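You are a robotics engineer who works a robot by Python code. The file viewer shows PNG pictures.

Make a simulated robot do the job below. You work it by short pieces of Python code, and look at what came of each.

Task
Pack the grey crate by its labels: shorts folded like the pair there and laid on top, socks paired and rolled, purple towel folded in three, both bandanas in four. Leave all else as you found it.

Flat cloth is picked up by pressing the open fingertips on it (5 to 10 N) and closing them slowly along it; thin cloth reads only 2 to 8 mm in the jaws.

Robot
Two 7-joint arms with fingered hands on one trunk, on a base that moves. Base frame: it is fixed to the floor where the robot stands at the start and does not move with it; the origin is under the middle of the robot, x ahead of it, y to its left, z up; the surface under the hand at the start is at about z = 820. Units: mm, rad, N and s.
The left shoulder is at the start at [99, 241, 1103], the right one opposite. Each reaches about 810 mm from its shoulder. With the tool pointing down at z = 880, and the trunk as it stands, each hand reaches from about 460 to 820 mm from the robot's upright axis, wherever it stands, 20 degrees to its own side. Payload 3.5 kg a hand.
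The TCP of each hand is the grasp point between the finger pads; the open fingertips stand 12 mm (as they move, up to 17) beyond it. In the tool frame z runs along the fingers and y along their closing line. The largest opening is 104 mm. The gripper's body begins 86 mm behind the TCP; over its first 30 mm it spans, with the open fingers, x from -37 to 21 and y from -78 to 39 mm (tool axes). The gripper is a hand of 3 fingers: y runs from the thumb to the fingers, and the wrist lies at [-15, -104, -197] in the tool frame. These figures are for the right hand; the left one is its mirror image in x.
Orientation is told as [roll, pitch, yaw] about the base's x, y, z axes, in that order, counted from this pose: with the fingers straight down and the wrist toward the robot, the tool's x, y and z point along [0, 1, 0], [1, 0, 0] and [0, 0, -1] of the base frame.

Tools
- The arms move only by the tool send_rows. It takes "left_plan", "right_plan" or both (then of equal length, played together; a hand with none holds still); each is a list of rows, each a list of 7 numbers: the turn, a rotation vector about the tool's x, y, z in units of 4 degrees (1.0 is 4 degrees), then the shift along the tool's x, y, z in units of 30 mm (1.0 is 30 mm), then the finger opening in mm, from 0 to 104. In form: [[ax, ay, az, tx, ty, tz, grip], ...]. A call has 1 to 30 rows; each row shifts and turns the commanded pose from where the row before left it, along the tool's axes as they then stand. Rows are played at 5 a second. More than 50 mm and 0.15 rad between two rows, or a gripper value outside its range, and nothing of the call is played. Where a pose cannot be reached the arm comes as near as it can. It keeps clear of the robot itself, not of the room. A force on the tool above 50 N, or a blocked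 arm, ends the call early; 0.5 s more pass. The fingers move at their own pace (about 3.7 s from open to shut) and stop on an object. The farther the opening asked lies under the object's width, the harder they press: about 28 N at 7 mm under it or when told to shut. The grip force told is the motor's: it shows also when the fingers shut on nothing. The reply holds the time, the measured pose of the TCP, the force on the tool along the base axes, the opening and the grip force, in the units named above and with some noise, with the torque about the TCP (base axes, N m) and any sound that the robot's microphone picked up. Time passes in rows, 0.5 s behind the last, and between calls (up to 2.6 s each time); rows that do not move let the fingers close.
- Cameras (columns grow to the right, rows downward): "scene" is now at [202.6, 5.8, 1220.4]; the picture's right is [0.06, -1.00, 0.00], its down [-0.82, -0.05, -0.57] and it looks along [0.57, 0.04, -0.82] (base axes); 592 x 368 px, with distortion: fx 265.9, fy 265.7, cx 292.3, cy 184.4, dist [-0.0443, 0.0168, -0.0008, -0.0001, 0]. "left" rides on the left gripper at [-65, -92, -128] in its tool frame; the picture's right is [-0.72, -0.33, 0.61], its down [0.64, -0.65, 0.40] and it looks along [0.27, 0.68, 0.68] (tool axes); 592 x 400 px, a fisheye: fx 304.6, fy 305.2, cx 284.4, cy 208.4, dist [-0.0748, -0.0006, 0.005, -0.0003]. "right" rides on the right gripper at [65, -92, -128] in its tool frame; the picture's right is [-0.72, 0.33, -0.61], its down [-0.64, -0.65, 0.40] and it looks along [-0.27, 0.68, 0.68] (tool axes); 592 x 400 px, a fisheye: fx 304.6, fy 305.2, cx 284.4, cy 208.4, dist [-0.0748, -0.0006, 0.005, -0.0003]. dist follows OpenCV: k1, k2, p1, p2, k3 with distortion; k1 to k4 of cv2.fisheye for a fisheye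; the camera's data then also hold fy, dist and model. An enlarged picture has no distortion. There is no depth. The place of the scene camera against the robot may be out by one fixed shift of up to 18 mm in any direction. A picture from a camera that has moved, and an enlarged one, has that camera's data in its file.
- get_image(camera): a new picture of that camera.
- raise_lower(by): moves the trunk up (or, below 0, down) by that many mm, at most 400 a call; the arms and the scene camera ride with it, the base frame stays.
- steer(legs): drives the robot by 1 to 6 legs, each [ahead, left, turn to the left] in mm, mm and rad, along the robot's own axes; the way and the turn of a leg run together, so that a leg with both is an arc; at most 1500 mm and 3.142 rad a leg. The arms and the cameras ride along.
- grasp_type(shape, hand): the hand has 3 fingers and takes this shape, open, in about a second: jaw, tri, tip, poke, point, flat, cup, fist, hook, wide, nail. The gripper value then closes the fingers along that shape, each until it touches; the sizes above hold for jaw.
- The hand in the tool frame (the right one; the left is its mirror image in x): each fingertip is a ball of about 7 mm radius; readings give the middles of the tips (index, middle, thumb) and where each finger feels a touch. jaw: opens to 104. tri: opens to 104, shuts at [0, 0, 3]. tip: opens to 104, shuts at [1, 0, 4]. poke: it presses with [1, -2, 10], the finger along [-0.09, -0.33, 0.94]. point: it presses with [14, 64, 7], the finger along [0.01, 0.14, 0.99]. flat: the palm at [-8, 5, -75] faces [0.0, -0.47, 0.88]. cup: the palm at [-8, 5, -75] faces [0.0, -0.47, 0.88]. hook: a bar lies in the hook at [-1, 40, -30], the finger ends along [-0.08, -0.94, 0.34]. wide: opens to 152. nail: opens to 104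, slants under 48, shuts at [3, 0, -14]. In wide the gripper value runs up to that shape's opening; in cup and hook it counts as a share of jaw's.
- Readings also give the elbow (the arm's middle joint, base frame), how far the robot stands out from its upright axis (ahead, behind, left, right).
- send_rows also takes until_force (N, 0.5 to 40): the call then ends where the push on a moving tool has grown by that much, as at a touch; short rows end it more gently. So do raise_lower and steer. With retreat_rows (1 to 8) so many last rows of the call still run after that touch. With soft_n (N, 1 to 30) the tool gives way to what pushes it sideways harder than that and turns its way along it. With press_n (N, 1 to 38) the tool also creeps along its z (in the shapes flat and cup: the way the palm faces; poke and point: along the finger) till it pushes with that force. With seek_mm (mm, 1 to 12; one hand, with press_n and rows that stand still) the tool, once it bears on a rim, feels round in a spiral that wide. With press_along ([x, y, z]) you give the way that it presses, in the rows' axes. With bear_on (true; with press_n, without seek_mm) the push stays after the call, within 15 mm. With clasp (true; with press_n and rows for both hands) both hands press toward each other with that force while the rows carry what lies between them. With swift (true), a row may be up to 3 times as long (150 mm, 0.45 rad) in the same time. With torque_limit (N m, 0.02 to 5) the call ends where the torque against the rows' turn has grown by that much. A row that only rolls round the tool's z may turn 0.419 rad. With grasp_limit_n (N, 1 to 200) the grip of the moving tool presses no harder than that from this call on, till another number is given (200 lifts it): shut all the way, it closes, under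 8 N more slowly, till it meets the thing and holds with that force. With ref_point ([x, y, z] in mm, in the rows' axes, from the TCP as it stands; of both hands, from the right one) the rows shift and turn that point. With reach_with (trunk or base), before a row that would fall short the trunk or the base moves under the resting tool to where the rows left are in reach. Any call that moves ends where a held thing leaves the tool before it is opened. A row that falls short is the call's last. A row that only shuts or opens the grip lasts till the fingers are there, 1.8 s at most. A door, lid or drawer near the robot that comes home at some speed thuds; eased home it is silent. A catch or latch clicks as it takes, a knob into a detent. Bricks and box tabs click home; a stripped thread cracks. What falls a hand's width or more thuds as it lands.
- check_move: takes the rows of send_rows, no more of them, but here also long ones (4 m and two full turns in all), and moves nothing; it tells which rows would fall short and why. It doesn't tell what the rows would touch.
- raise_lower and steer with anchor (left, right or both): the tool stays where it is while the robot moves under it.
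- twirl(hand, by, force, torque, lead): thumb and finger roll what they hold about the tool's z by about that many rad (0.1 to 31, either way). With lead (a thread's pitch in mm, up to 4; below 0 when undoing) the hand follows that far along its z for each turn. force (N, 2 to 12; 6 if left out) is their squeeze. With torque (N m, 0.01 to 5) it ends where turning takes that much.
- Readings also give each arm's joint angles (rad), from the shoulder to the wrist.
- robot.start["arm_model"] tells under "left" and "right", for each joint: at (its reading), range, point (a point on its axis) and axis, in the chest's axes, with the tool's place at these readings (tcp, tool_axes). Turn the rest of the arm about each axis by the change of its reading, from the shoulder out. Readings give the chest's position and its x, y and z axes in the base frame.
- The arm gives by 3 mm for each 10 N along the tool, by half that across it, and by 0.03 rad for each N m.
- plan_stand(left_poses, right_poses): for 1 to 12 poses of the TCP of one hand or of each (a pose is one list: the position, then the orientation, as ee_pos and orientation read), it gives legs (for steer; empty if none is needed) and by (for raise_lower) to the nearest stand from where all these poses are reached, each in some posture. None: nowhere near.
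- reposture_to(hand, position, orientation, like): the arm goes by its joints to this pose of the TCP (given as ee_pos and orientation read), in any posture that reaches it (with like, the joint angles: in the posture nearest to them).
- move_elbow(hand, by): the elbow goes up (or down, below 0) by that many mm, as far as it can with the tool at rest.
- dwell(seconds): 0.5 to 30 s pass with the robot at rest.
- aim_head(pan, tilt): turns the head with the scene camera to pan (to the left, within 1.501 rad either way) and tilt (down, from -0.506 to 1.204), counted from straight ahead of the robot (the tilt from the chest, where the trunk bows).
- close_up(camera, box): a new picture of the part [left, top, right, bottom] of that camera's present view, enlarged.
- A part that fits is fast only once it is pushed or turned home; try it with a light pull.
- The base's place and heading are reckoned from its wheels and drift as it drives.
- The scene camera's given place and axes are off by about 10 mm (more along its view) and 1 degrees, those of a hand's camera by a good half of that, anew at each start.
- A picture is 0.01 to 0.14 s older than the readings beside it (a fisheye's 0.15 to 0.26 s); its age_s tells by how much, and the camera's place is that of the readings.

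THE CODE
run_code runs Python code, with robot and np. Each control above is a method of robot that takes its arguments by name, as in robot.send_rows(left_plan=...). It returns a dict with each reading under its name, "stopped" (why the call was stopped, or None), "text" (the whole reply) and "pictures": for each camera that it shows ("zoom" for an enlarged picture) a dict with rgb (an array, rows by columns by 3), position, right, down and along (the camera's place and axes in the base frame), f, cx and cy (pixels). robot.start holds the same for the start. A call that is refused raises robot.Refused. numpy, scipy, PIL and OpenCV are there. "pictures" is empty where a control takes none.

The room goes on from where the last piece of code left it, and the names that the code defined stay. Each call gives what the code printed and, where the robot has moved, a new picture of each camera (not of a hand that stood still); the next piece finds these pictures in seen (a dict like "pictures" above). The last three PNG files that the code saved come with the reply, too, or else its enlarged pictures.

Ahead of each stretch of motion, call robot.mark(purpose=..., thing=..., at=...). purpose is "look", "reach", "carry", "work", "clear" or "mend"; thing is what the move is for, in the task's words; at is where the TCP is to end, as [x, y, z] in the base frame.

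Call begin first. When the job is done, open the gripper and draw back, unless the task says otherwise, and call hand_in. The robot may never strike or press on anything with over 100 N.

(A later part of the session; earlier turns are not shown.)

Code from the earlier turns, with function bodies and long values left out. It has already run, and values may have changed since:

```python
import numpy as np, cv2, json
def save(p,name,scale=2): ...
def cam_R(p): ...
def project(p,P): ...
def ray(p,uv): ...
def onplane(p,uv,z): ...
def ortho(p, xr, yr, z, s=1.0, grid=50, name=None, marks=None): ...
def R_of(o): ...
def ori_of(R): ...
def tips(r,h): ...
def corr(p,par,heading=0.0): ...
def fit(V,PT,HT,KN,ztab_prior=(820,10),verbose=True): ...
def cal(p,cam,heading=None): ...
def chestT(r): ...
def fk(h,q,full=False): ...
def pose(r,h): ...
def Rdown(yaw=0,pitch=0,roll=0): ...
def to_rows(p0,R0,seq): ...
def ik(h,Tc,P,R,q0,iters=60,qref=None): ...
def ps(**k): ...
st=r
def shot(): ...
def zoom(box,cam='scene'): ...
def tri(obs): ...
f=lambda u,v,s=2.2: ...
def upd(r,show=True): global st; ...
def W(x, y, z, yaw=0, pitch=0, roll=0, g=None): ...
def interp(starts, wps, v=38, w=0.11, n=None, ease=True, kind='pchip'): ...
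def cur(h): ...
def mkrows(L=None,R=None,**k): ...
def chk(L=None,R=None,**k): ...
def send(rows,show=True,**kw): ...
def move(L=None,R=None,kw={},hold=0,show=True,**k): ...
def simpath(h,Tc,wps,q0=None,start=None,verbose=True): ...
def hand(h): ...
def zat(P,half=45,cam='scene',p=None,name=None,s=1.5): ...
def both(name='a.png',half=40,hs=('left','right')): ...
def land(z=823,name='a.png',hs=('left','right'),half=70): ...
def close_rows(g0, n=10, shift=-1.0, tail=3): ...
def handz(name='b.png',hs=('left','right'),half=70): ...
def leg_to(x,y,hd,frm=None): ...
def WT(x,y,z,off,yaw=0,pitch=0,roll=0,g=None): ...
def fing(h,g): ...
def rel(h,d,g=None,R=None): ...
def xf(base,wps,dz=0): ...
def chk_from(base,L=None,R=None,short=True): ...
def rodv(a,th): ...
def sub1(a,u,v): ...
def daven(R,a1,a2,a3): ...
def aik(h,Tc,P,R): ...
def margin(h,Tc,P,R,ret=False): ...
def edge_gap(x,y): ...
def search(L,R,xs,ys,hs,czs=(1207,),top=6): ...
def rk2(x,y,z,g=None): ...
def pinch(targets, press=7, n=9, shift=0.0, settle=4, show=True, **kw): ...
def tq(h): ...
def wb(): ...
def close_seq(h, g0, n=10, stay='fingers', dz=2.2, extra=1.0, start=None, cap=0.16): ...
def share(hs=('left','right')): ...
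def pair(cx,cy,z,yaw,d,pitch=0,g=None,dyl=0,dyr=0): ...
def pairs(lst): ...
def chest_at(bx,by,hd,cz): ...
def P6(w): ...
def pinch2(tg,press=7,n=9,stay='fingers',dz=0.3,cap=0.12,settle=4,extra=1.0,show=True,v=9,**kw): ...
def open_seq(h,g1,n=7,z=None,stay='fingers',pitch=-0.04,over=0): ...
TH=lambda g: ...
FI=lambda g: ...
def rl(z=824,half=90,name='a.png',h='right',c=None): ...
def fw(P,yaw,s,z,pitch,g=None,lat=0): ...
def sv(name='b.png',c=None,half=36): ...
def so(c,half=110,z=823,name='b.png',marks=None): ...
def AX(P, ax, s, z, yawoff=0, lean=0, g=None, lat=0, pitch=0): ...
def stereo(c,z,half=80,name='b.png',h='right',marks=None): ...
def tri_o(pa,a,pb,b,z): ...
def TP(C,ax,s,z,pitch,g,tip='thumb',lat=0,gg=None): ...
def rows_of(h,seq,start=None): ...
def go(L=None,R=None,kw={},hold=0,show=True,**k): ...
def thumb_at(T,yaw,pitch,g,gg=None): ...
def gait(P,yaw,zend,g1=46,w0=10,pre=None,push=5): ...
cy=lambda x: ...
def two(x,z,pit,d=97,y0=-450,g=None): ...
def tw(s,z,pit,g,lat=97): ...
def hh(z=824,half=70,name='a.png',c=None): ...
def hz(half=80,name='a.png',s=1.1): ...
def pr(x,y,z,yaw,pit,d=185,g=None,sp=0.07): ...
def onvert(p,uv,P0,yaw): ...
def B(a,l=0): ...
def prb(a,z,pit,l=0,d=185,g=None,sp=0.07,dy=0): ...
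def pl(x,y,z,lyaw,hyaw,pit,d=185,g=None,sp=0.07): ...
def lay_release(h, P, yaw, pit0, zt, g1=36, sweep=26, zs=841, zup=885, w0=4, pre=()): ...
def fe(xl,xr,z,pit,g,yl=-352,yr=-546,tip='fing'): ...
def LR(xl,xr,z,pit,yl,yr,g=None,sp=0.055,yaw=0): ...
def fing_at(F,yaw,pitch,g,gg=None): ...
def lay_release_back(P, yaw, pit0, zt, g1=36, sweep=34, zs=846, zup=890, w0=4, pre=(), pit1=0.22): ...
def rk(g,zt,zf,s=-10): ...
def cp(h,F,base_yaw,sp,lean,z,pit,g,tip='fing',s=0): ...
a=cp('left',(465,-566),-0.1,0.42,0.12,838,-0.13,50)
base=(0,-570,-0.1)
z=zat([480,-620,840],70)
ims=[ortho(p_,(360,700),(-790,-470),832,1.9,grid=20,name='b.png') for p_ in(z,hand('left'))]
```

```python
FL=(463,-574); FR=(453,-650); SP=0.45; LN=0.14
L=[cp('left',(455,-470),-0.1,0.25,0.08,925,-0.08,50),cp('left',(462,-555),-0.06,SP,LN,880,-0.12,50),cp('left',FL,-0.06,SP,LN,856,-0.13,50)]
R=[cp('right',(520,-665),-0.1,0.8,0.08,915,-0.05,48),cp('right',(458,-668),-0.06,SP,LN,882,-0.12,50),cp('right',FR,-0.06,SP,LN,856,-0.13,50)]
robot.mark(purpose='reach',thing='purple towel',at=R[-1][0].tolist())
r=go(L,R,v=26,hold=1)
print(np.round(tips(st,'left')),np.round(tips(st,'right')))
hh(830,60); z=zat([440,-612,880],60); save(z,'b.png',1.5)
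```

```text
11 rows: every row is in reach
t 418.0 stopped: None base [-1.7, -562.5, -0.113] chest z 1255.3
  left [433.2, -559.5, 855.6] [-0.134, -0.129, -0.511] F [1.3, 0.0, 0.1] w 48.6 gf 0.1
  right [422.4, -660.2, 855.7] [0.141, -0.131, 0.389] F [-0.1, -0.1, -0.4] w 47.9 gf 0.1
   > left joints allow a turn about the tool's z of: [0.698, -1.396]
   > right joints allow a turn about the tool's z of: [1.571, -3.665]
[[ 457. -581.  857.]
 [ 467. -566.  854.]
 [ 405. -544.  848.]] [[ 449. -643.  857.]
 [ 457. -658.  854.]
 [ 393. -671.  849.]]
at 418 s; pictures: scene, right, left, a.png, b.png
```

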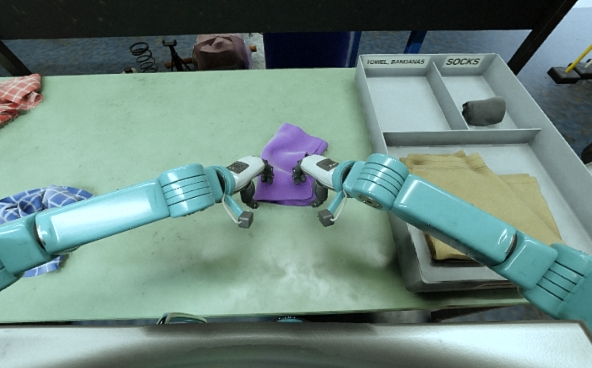

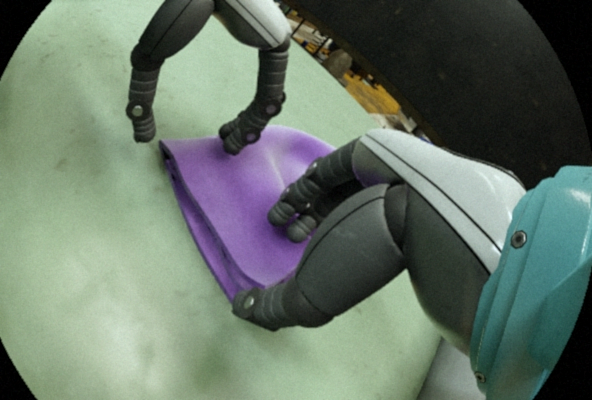

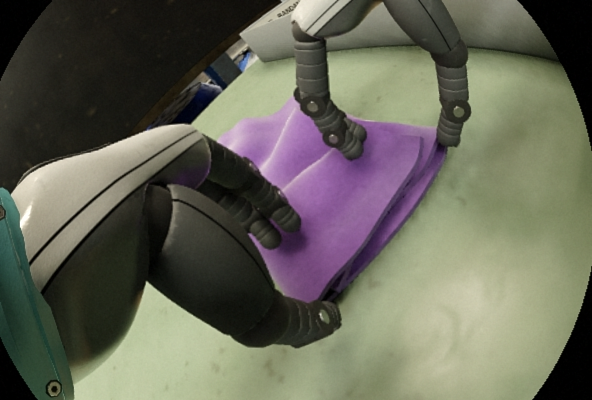

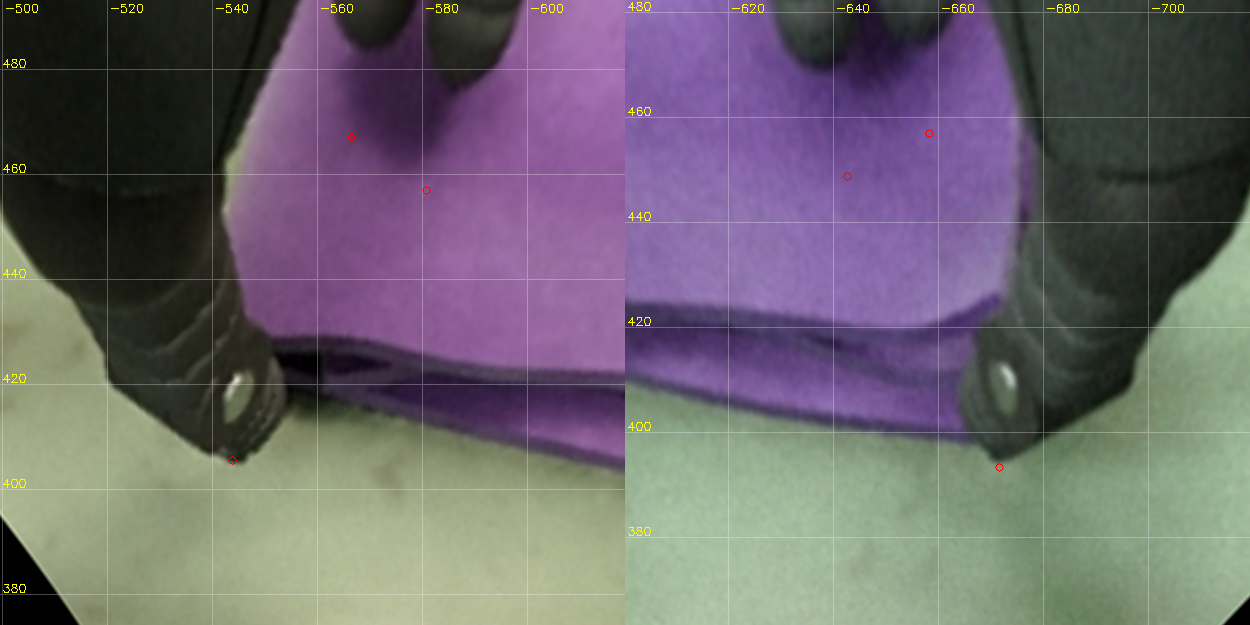

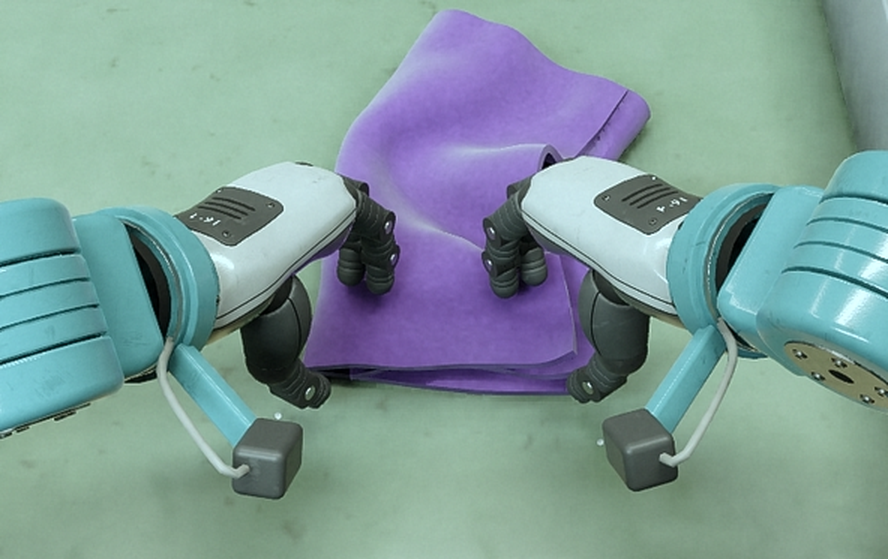

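```python
Lq=cp('left',(467,-576),-0.06,SP,0.1,837.5,-0.13,50); Rq=cp('right',(453,-650),-0.06,SP,0.1,837.5,-0.125,55)
robot.mark(purpose='reach',thing='purple towel',at=Rq[0].tolist())
r=pinch2({'left':Lq,'right':Rq},press=7,n=10,stay='fingers',dz=6.0,cap=0.28,settle=3)
hz(70); z=zat([440,-612,860],40); save(z,'b.png',1.5)
```

```text
t 422.2 stopped: None base [-1.7, -562.6, -0.113] chest z 1255.4
  left [457.0, -575.1, 835.7] [-0.11, -0.291, -0.506] F [0.7, -0.8, 8.8] w 8.4 gf 27.7
  right [442.8, -650.6, 836.9] [0.101, -0.286, 0.393] F [-1.0, 1.0, 7.7] w 7.0 gf 28.2
   > left joints allow a turn about the tool's z of: [5.76, -1.571]
   > right joints allow a turn about the tool's z of: [1.047, -0.698]
at 423 s; pictures: scene, right, left, a.png, b.png
```

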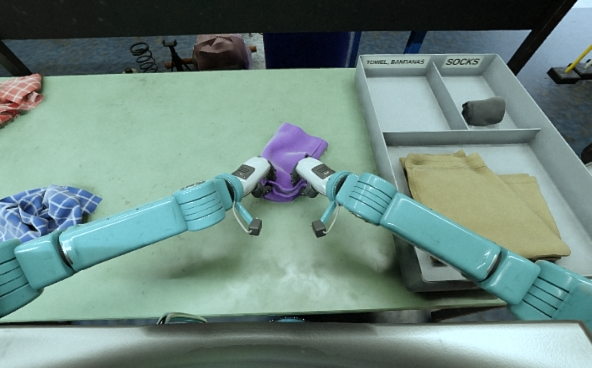

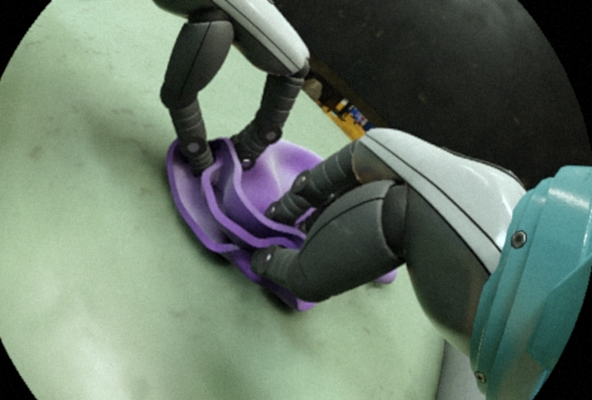

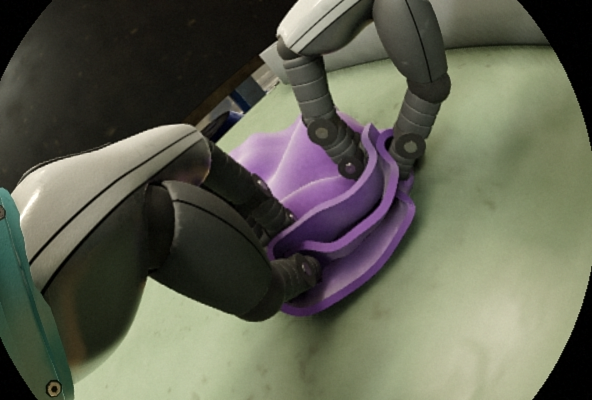

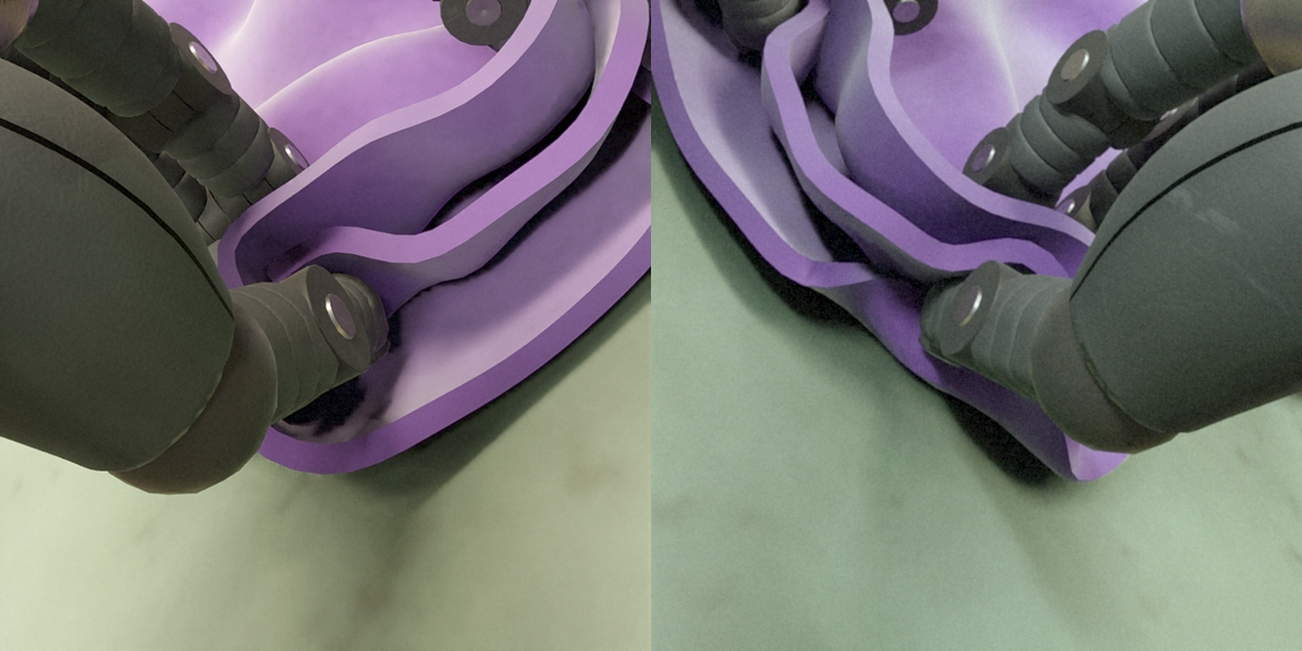

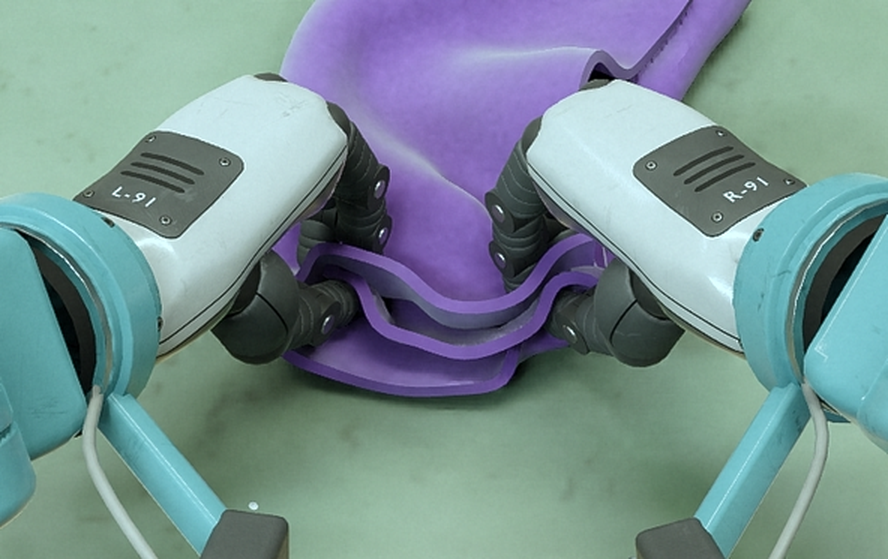

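```python
def tp2(x,y,z,lyaw,pit,d=84,sp=0.36,ln=0.12,g=None,hy=None):
    n=np.array([-np.sin(lyaw),np.cos(lyaw)])*d/2; hy=lyaw if hy is None else hy
    return W(x+n[0],y+n[1],z,hy-sp,pit,-ln,g),W(x-n[0],y-n[1],z,hy+sp,pit,ln,g)
L,R=pairs([tp2(452,-613,875,-0.18,-0.25,79,0.43,0.11,0,hy=-0.07),tp2(490,-620,980,-0.16,-0.25,83,0.39,hy=-0.09),tp2(560,-628,1080,-0.15,-0.3,hy=-0.11),tp2(610,-632,1140,-0.15,-0.35,hy=-0.113)])
robot.mark(purpose='carry',thing='purple towel',at=[615,-1020,850])
r=go(L,R,v=30,hold=1)
z=zat([610,-632,1030],80); save(z,'a.png',1.5)
```

```text
13 rows: every row is in reach
t 425.9 stopped: None base [-1.7, -562.6, -0.113] chest z 1255.1
  left [619.1, -591.5, 1133.9] [-0.117, -0.338, -0.473] F [0.7, -0.9, -0.7] w 3.5 gf 28.2
  right [605.2, -674.0, 1135.1] [0.115, -0.342, 0.243] F [-1.5, 0.2, -0.7] w 4.5 gf 28.2
   > left joints allow a turn about the tool's z of: [1.571, -2.094]
   > right joints allow a turn about the tool's z of: [1.396, -1.571]
at 426 s; pictures: scene, right, left, a.png
```

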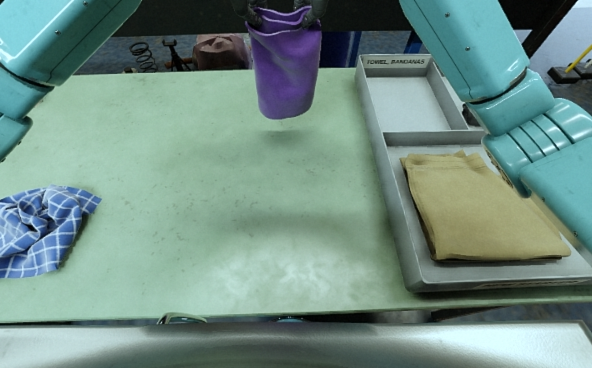

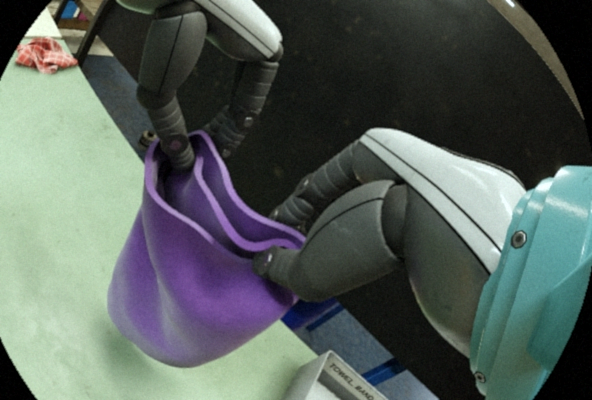

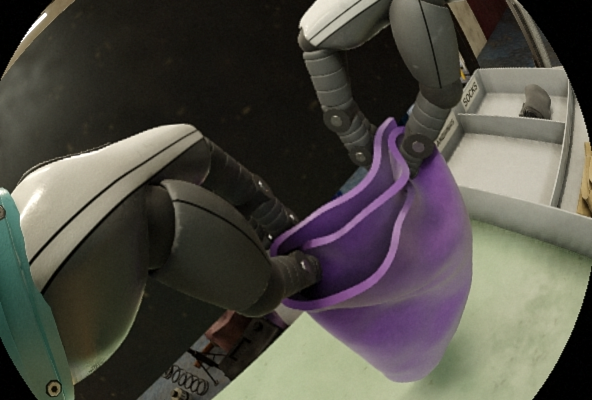

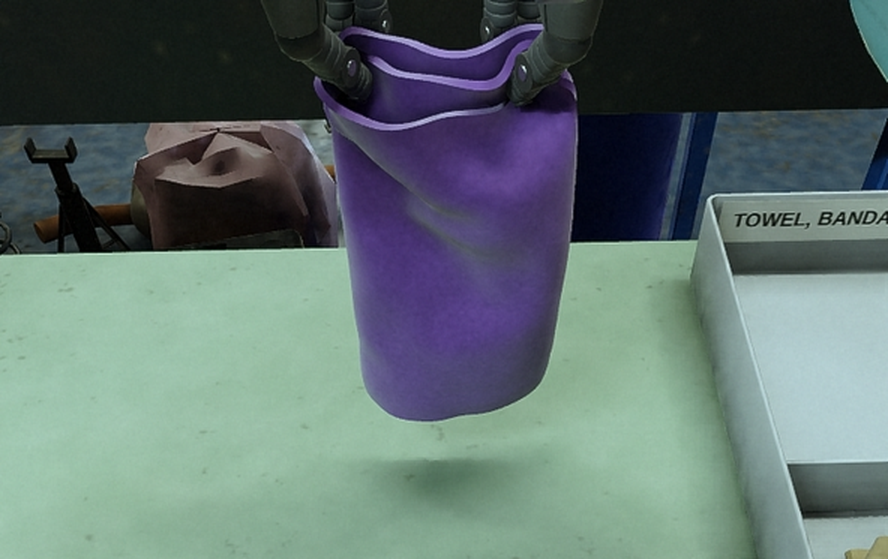

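```python
robot.mark(purpose='carry',thing='purple towel',at=[615,-1020,850])
r=upd(robot.steer(legs=[leg_to(48,-937,-0.077)]))
p=shot(); save(p,'a.png',2)
a=ortho(p,(480,940),(-1200,-780),880,1.5,grid=50,name='b.png'); b=ortho(p,(480,940),(-1200,-780),823,1.5,grid=50,name='b.png')
save(np.hstack([a,b]),'b.png',1)
```

```text
t 429.1 stopped: None base [46.5, -932.2, -0.079] chest z 1255.1
  left [668.1, -937.6, 1133.5] [-0.115, -0.339, -0.433] F [0.8, -0.6, -0.5] w 3.5 gf 28.2
  right [657.7, -1020.4, 1134.3] [0.122, -0.344, 0.29] F [-1.6, 0.5, -0.8] w 4.5 gf 27.9
at 429 s; pictures: scene, right, left, a.png, b.png
```

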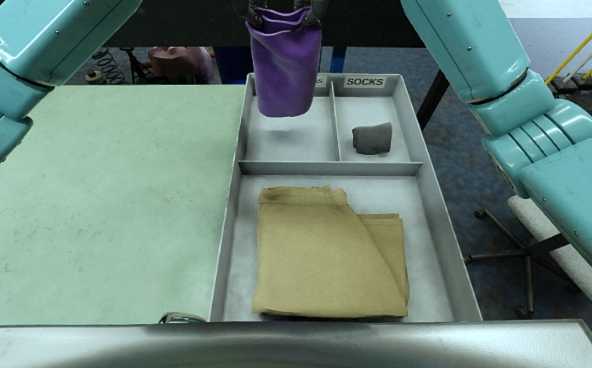

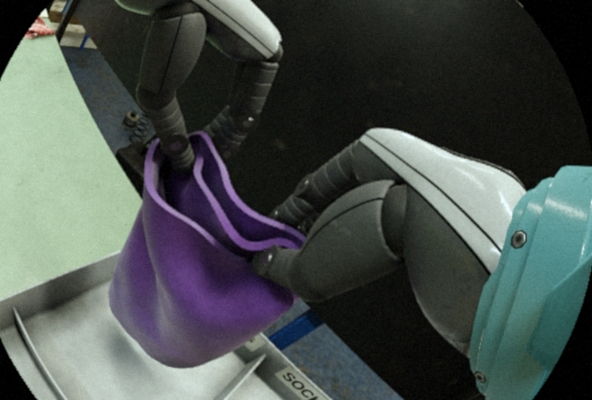

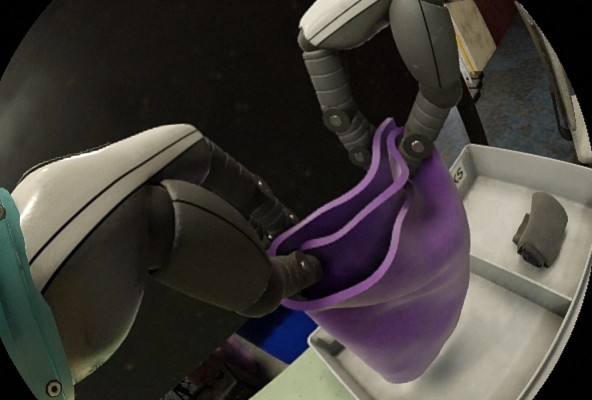

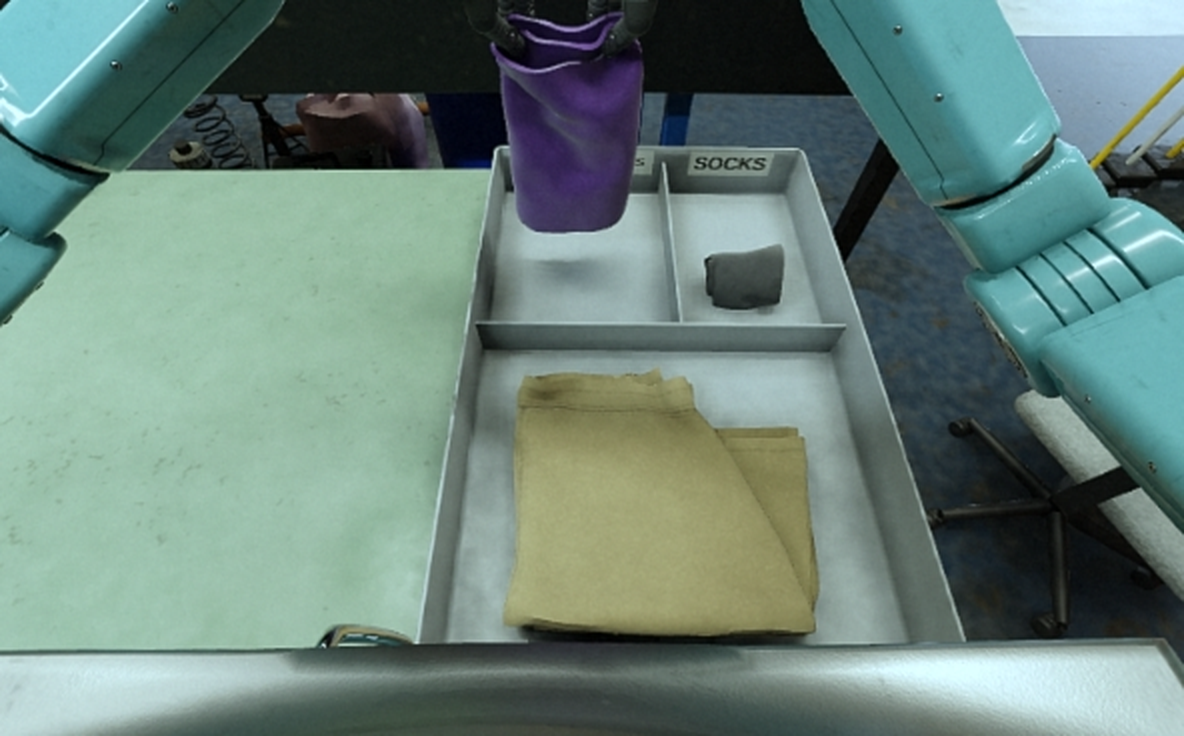

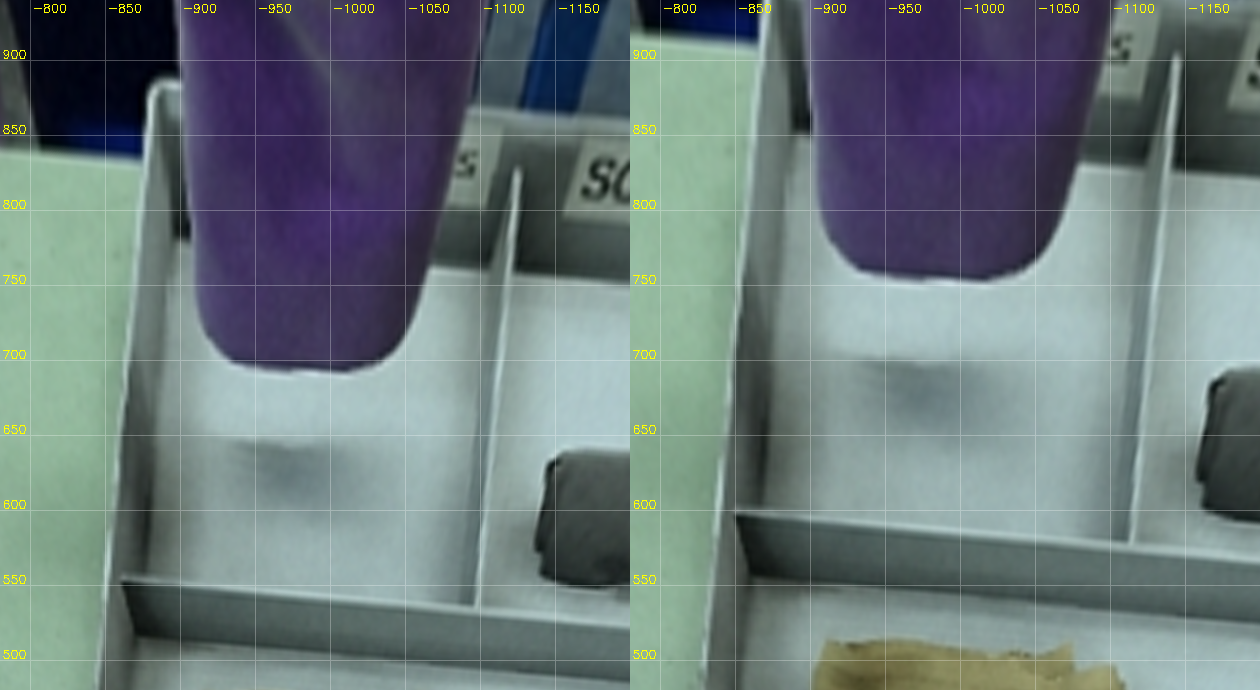

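```python
CC=np.array([692,-992.]); cyaw=-0.082; cu=np.array([np.cos(cyaw),np.sin(cyaw)]); cn=np.array([-np.sin(cyaw),np.cos(cyaw)])
def cs(s,z,pit,d=94,lat=0,ly=-0.035,sp=0.3,ln=0.1,g=None): return tp2(*(CC+s*cu+lat*cn),z,cyaw+ly,pit,d,sp,ln,g,hy=cyaw)
L,R=pairs([cs(70,1105,-0.45,90,sp=0.33),cs(118,1060,-0.5),cs(95,1022,-0.45),cs(30,962,-0.35),cs(-38,895,-0.2),cs(-76,856,-0.1)])
robot.mark(purpose='carry',thing='purple towel',at=R[-1][0].tolist())
r=go(L,R,v=24,hold=1)
z=zat([690,-992,840],55); save(z,'a.png',1.5)
```

```text
20 rows: every row is in reach
t 434.0 stopped: None base [46.6, -932.5, -0.079] chest z 1254.8
  left [621.3, -940.6, 856.4] [-0.106, -0.108, -0.386] F [0.7, -3.8, -0.1] w 3.1 gf 27.8
  right [611.7, -1030.3, 856.3] [0.099, -0.106, 0.216] F [0.6, 3.0, 0.3] w 3.1 gf 28.5
   > left joints allow a turn about the tool's z of: [1.396, -1.571]
   > right joints allow a turn about the tool's z of: [1.745, -1.396]
at 434 s; pictures: scene, right, left, a.png
```

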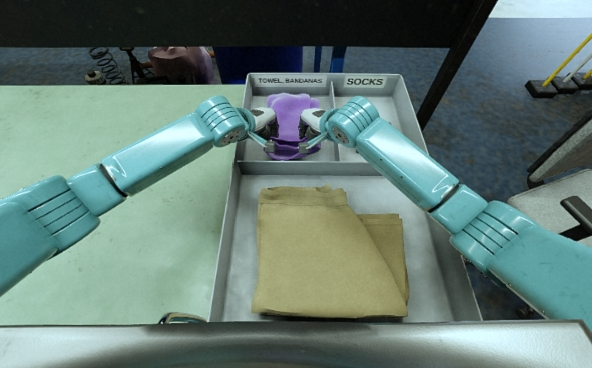

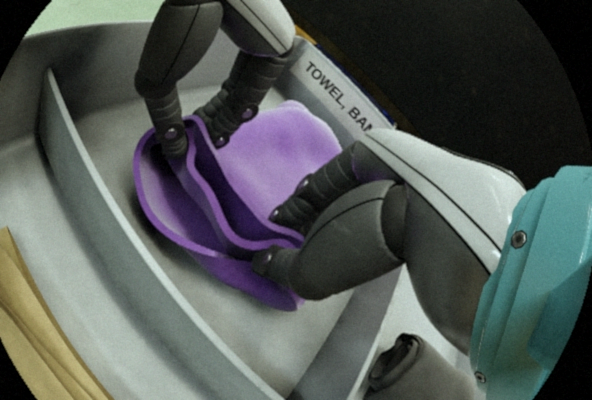

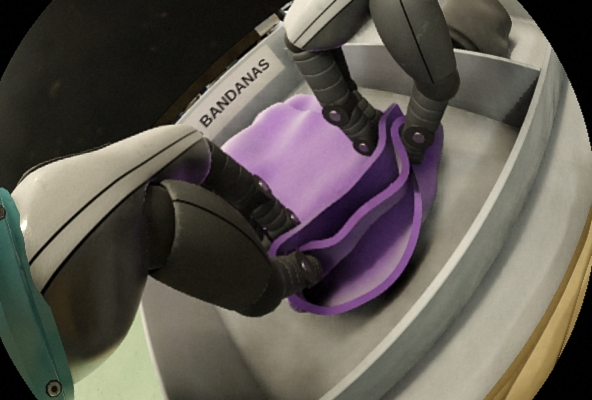

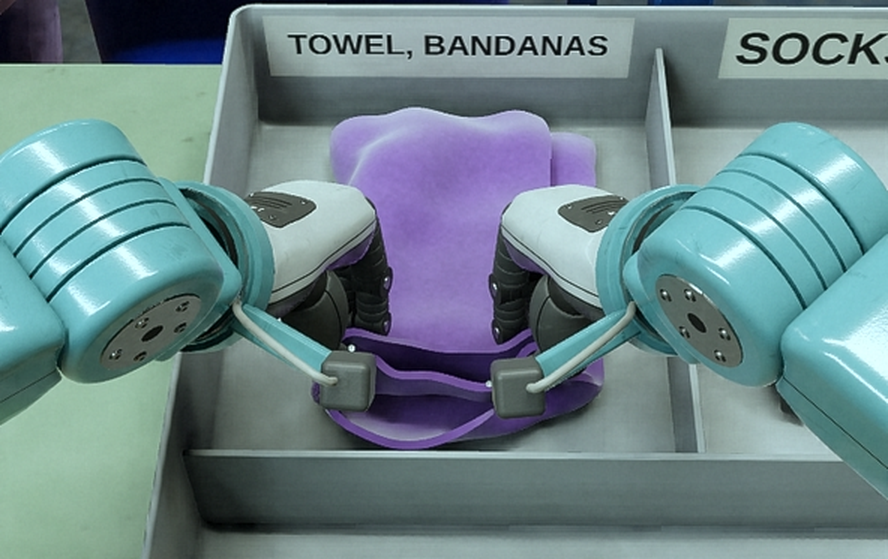

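```python
z=zat([800,-1000,840],24); save(z,'a.png',1.5)
z=zat([690,-992,840],55); ortho(z,(540,880),(-1140,-840),838,2.2,grid=20,name='b.png')
a=zat([800,-1000,840],60,cam='left')['rgb']; b=zat([800,-1000,840],60,cam='right')['rgb']; save(np.hstack([a,b]),'c.png',1.1)
```

```text
at 434 s; pictures: a.png, b.png, c.png
```

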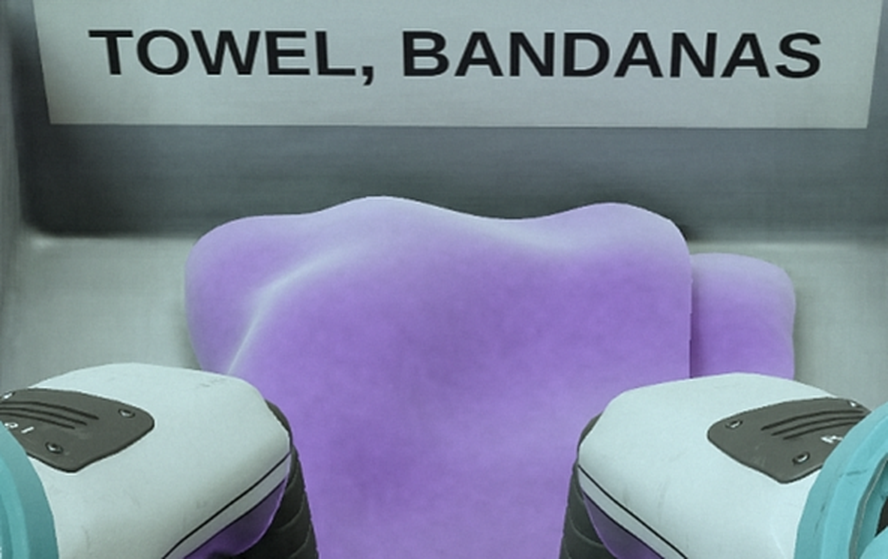

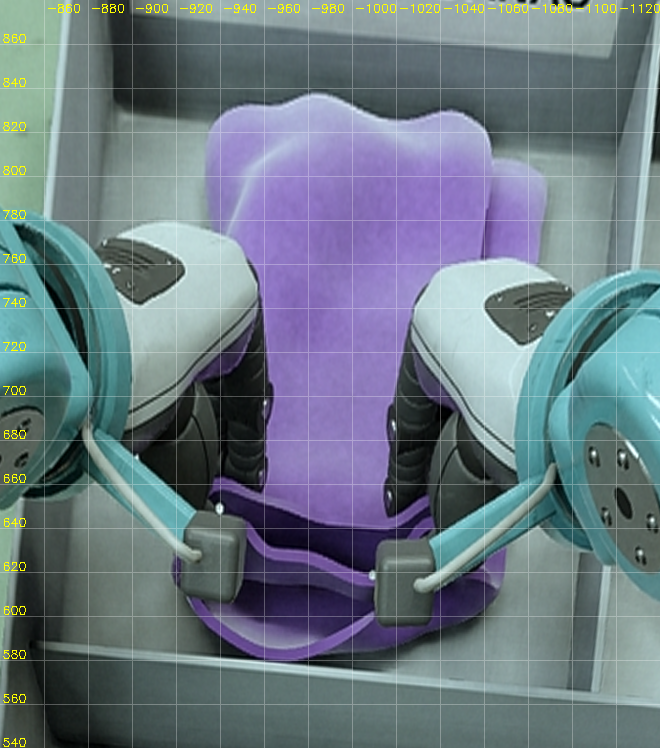

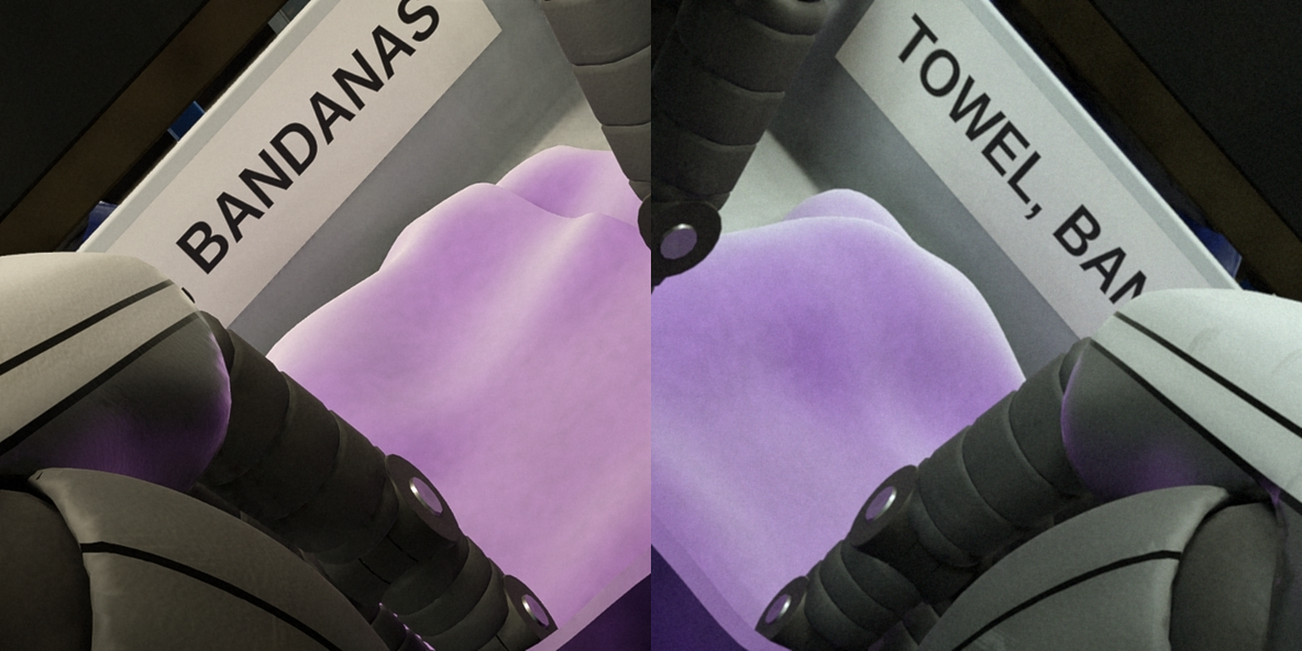

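```python
z=zat([780,-1000,840],36); zl=zat([790,-1000,840],90,cam='left'); zr=zat([790,-1000,840],90,cam='right')
rowsim=[]
for zz_ in(835,850,865):
    rowsim.append(np.hstack([ortho(p_,(740,880),(-1110,-910),zz_,2.2,grid=20,name='a.png')[:305,:438] for p_ in(z,zl,zr)]))
save(np.vstack(rowsim),'a.png',1)
```

```text
at 434 s; pictures: a.png
```

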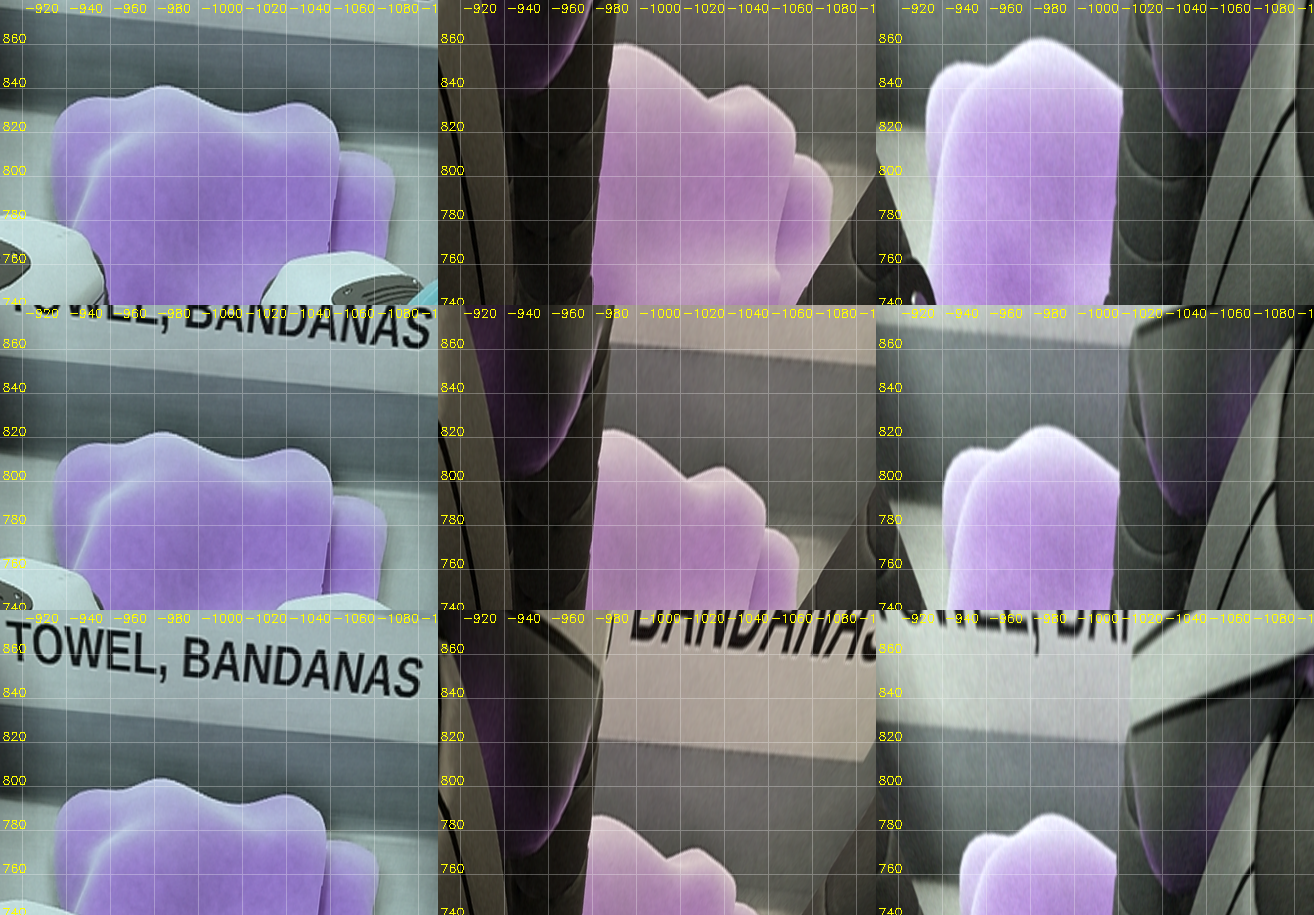

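```python
st_=[(-77,851,-0.08,91,0),(-78,848,-0.04,90,7),(-78,847,0.0,90,14),(-78,848,0.06,90,21),(-79,851,0.14,90,28),(-84,856,0.22,90,34),(-92,864,0.26,92,38),(-100,878,0.26,96,42),(-104,902,0.2,104,44),(-104,930,0.12,120,46),(-104,950,0.05,140,46)]
L,R=pairs([cs(s,z,pit,d,g=g) for s,z,pit,d,g in st_])
rows={'left_plan':rows_of('left',L),'right_plan':rows_of('right',R)}
t=robot.check_move(**rows)['text']; print(t.split('\n')[0]); assert 'every' in t
robot.mark(purpose='clear',thing='purple towel',at=R[-1][0].tolist())
r=send(rows)
z=zat([690,-992,840],55); save(z,'a.png',1.5)
save(np.hstack([ortho(hand(h),(520,880),(-1140,-840),836,2.0,grid=20,name='b.png') for h in('left','right')]),'b.png',1)
```

```text
every row is in reach
t 437.0 stopped: None base [46.6, -932.6, -0.079] chest z 1255.4
  left [596.8, -912.8, 950.1] [-0.094, 0.056, -0.374] F [0.5, 0.0, -1.1] w 45.1 gf 0.0
  right [579.8, -1055.0, 950.3] [0.096, 0.054, 0.218] F [0.4, 0.1, 0.3] w 45.5 gf 0.1
   > left joints allow a turn about the tool's z of: [1.571, -1.92]
   > right joints allow a turn about the tool's z of: [2.094, -1.745]
at 437 s; pictures: scene, right, left, a.png, b.png
```

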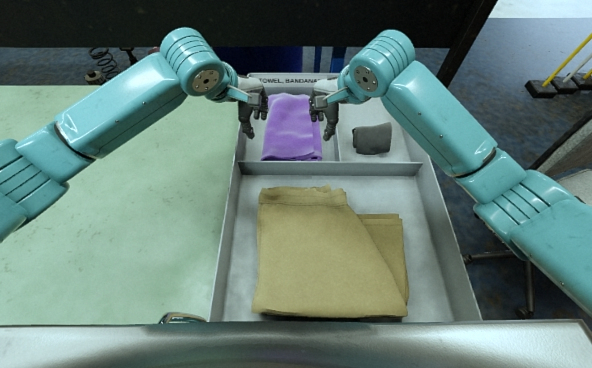

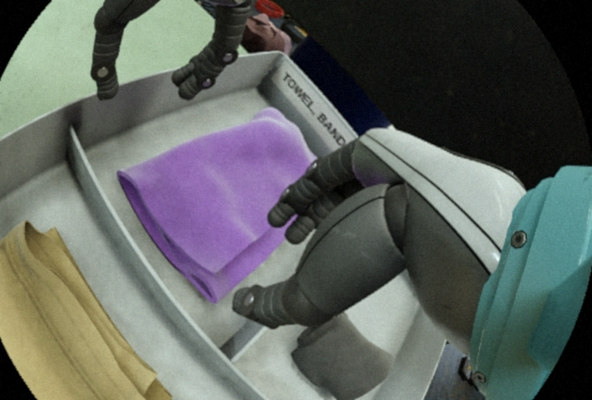

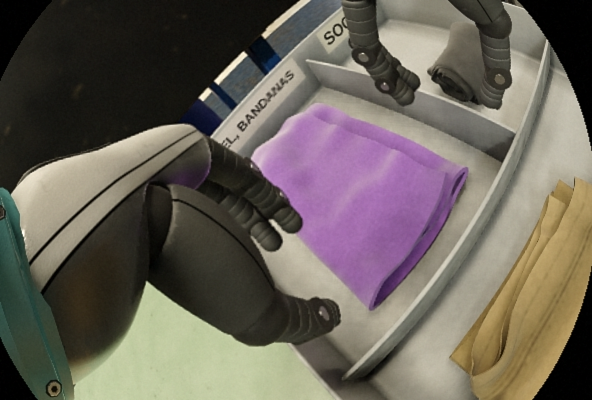

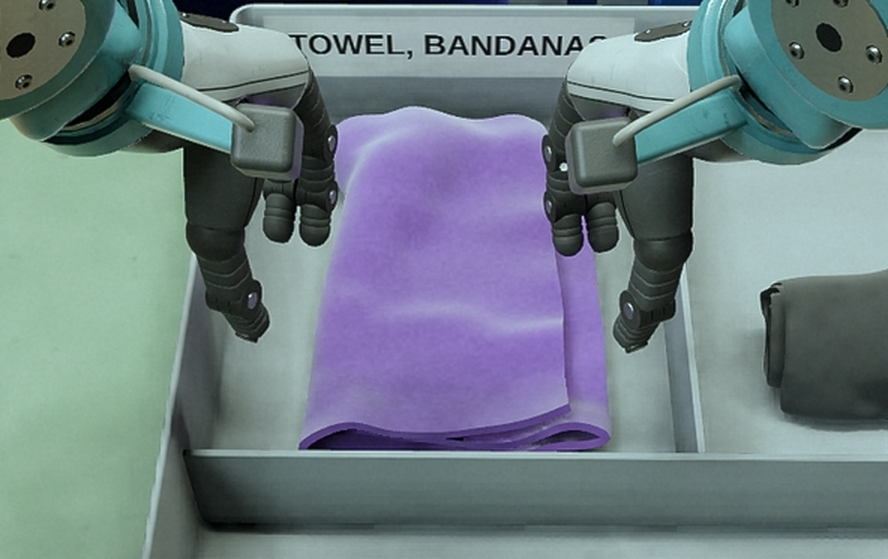

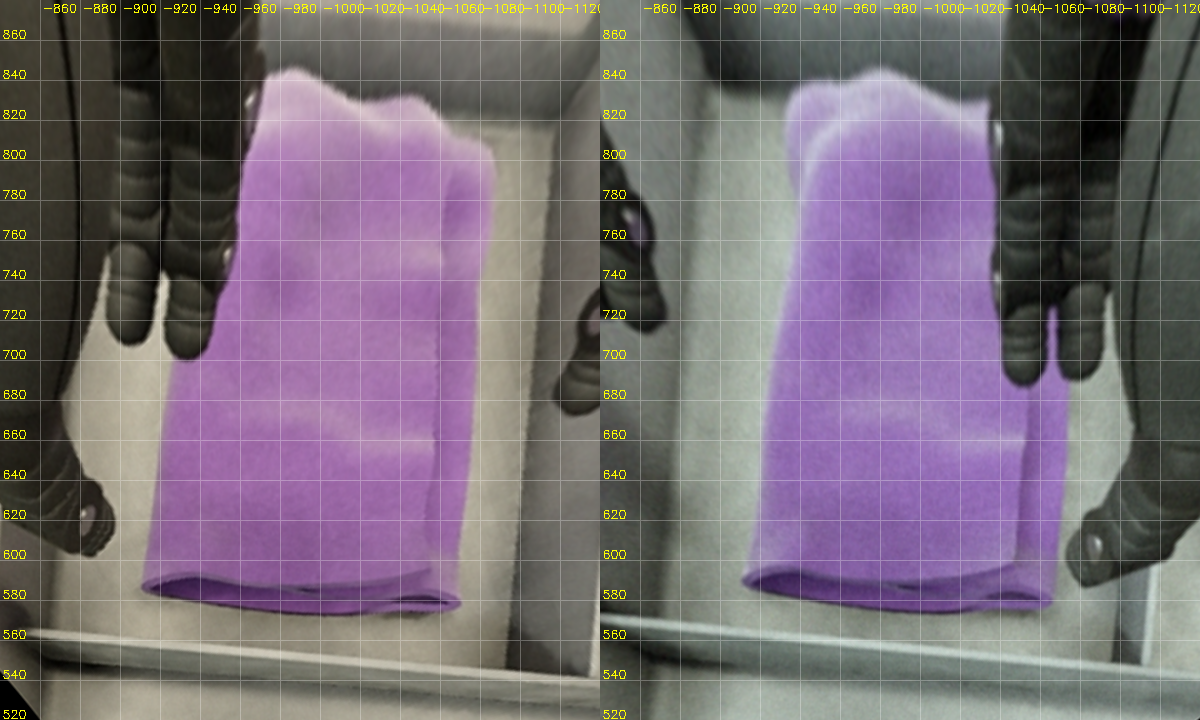

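```python
a=zat([800,-1040,840],45,cam='left')['rgb']; b=zat([810,-955,840],45,cam='right')['rgb']; save((255*(np.hstack([a,b])/255.)**1.3).astype(np.uint8),'a.png',1.15)
a=zat([590,-990,835],70,cam='left')['rgb']; b=zat([590,-990,835],70,cam='right')['rgb']; save(np.hstack([a,b]),'b.png',1.15)
```

```text
at 437 s; pictures: a.png, b.png
```

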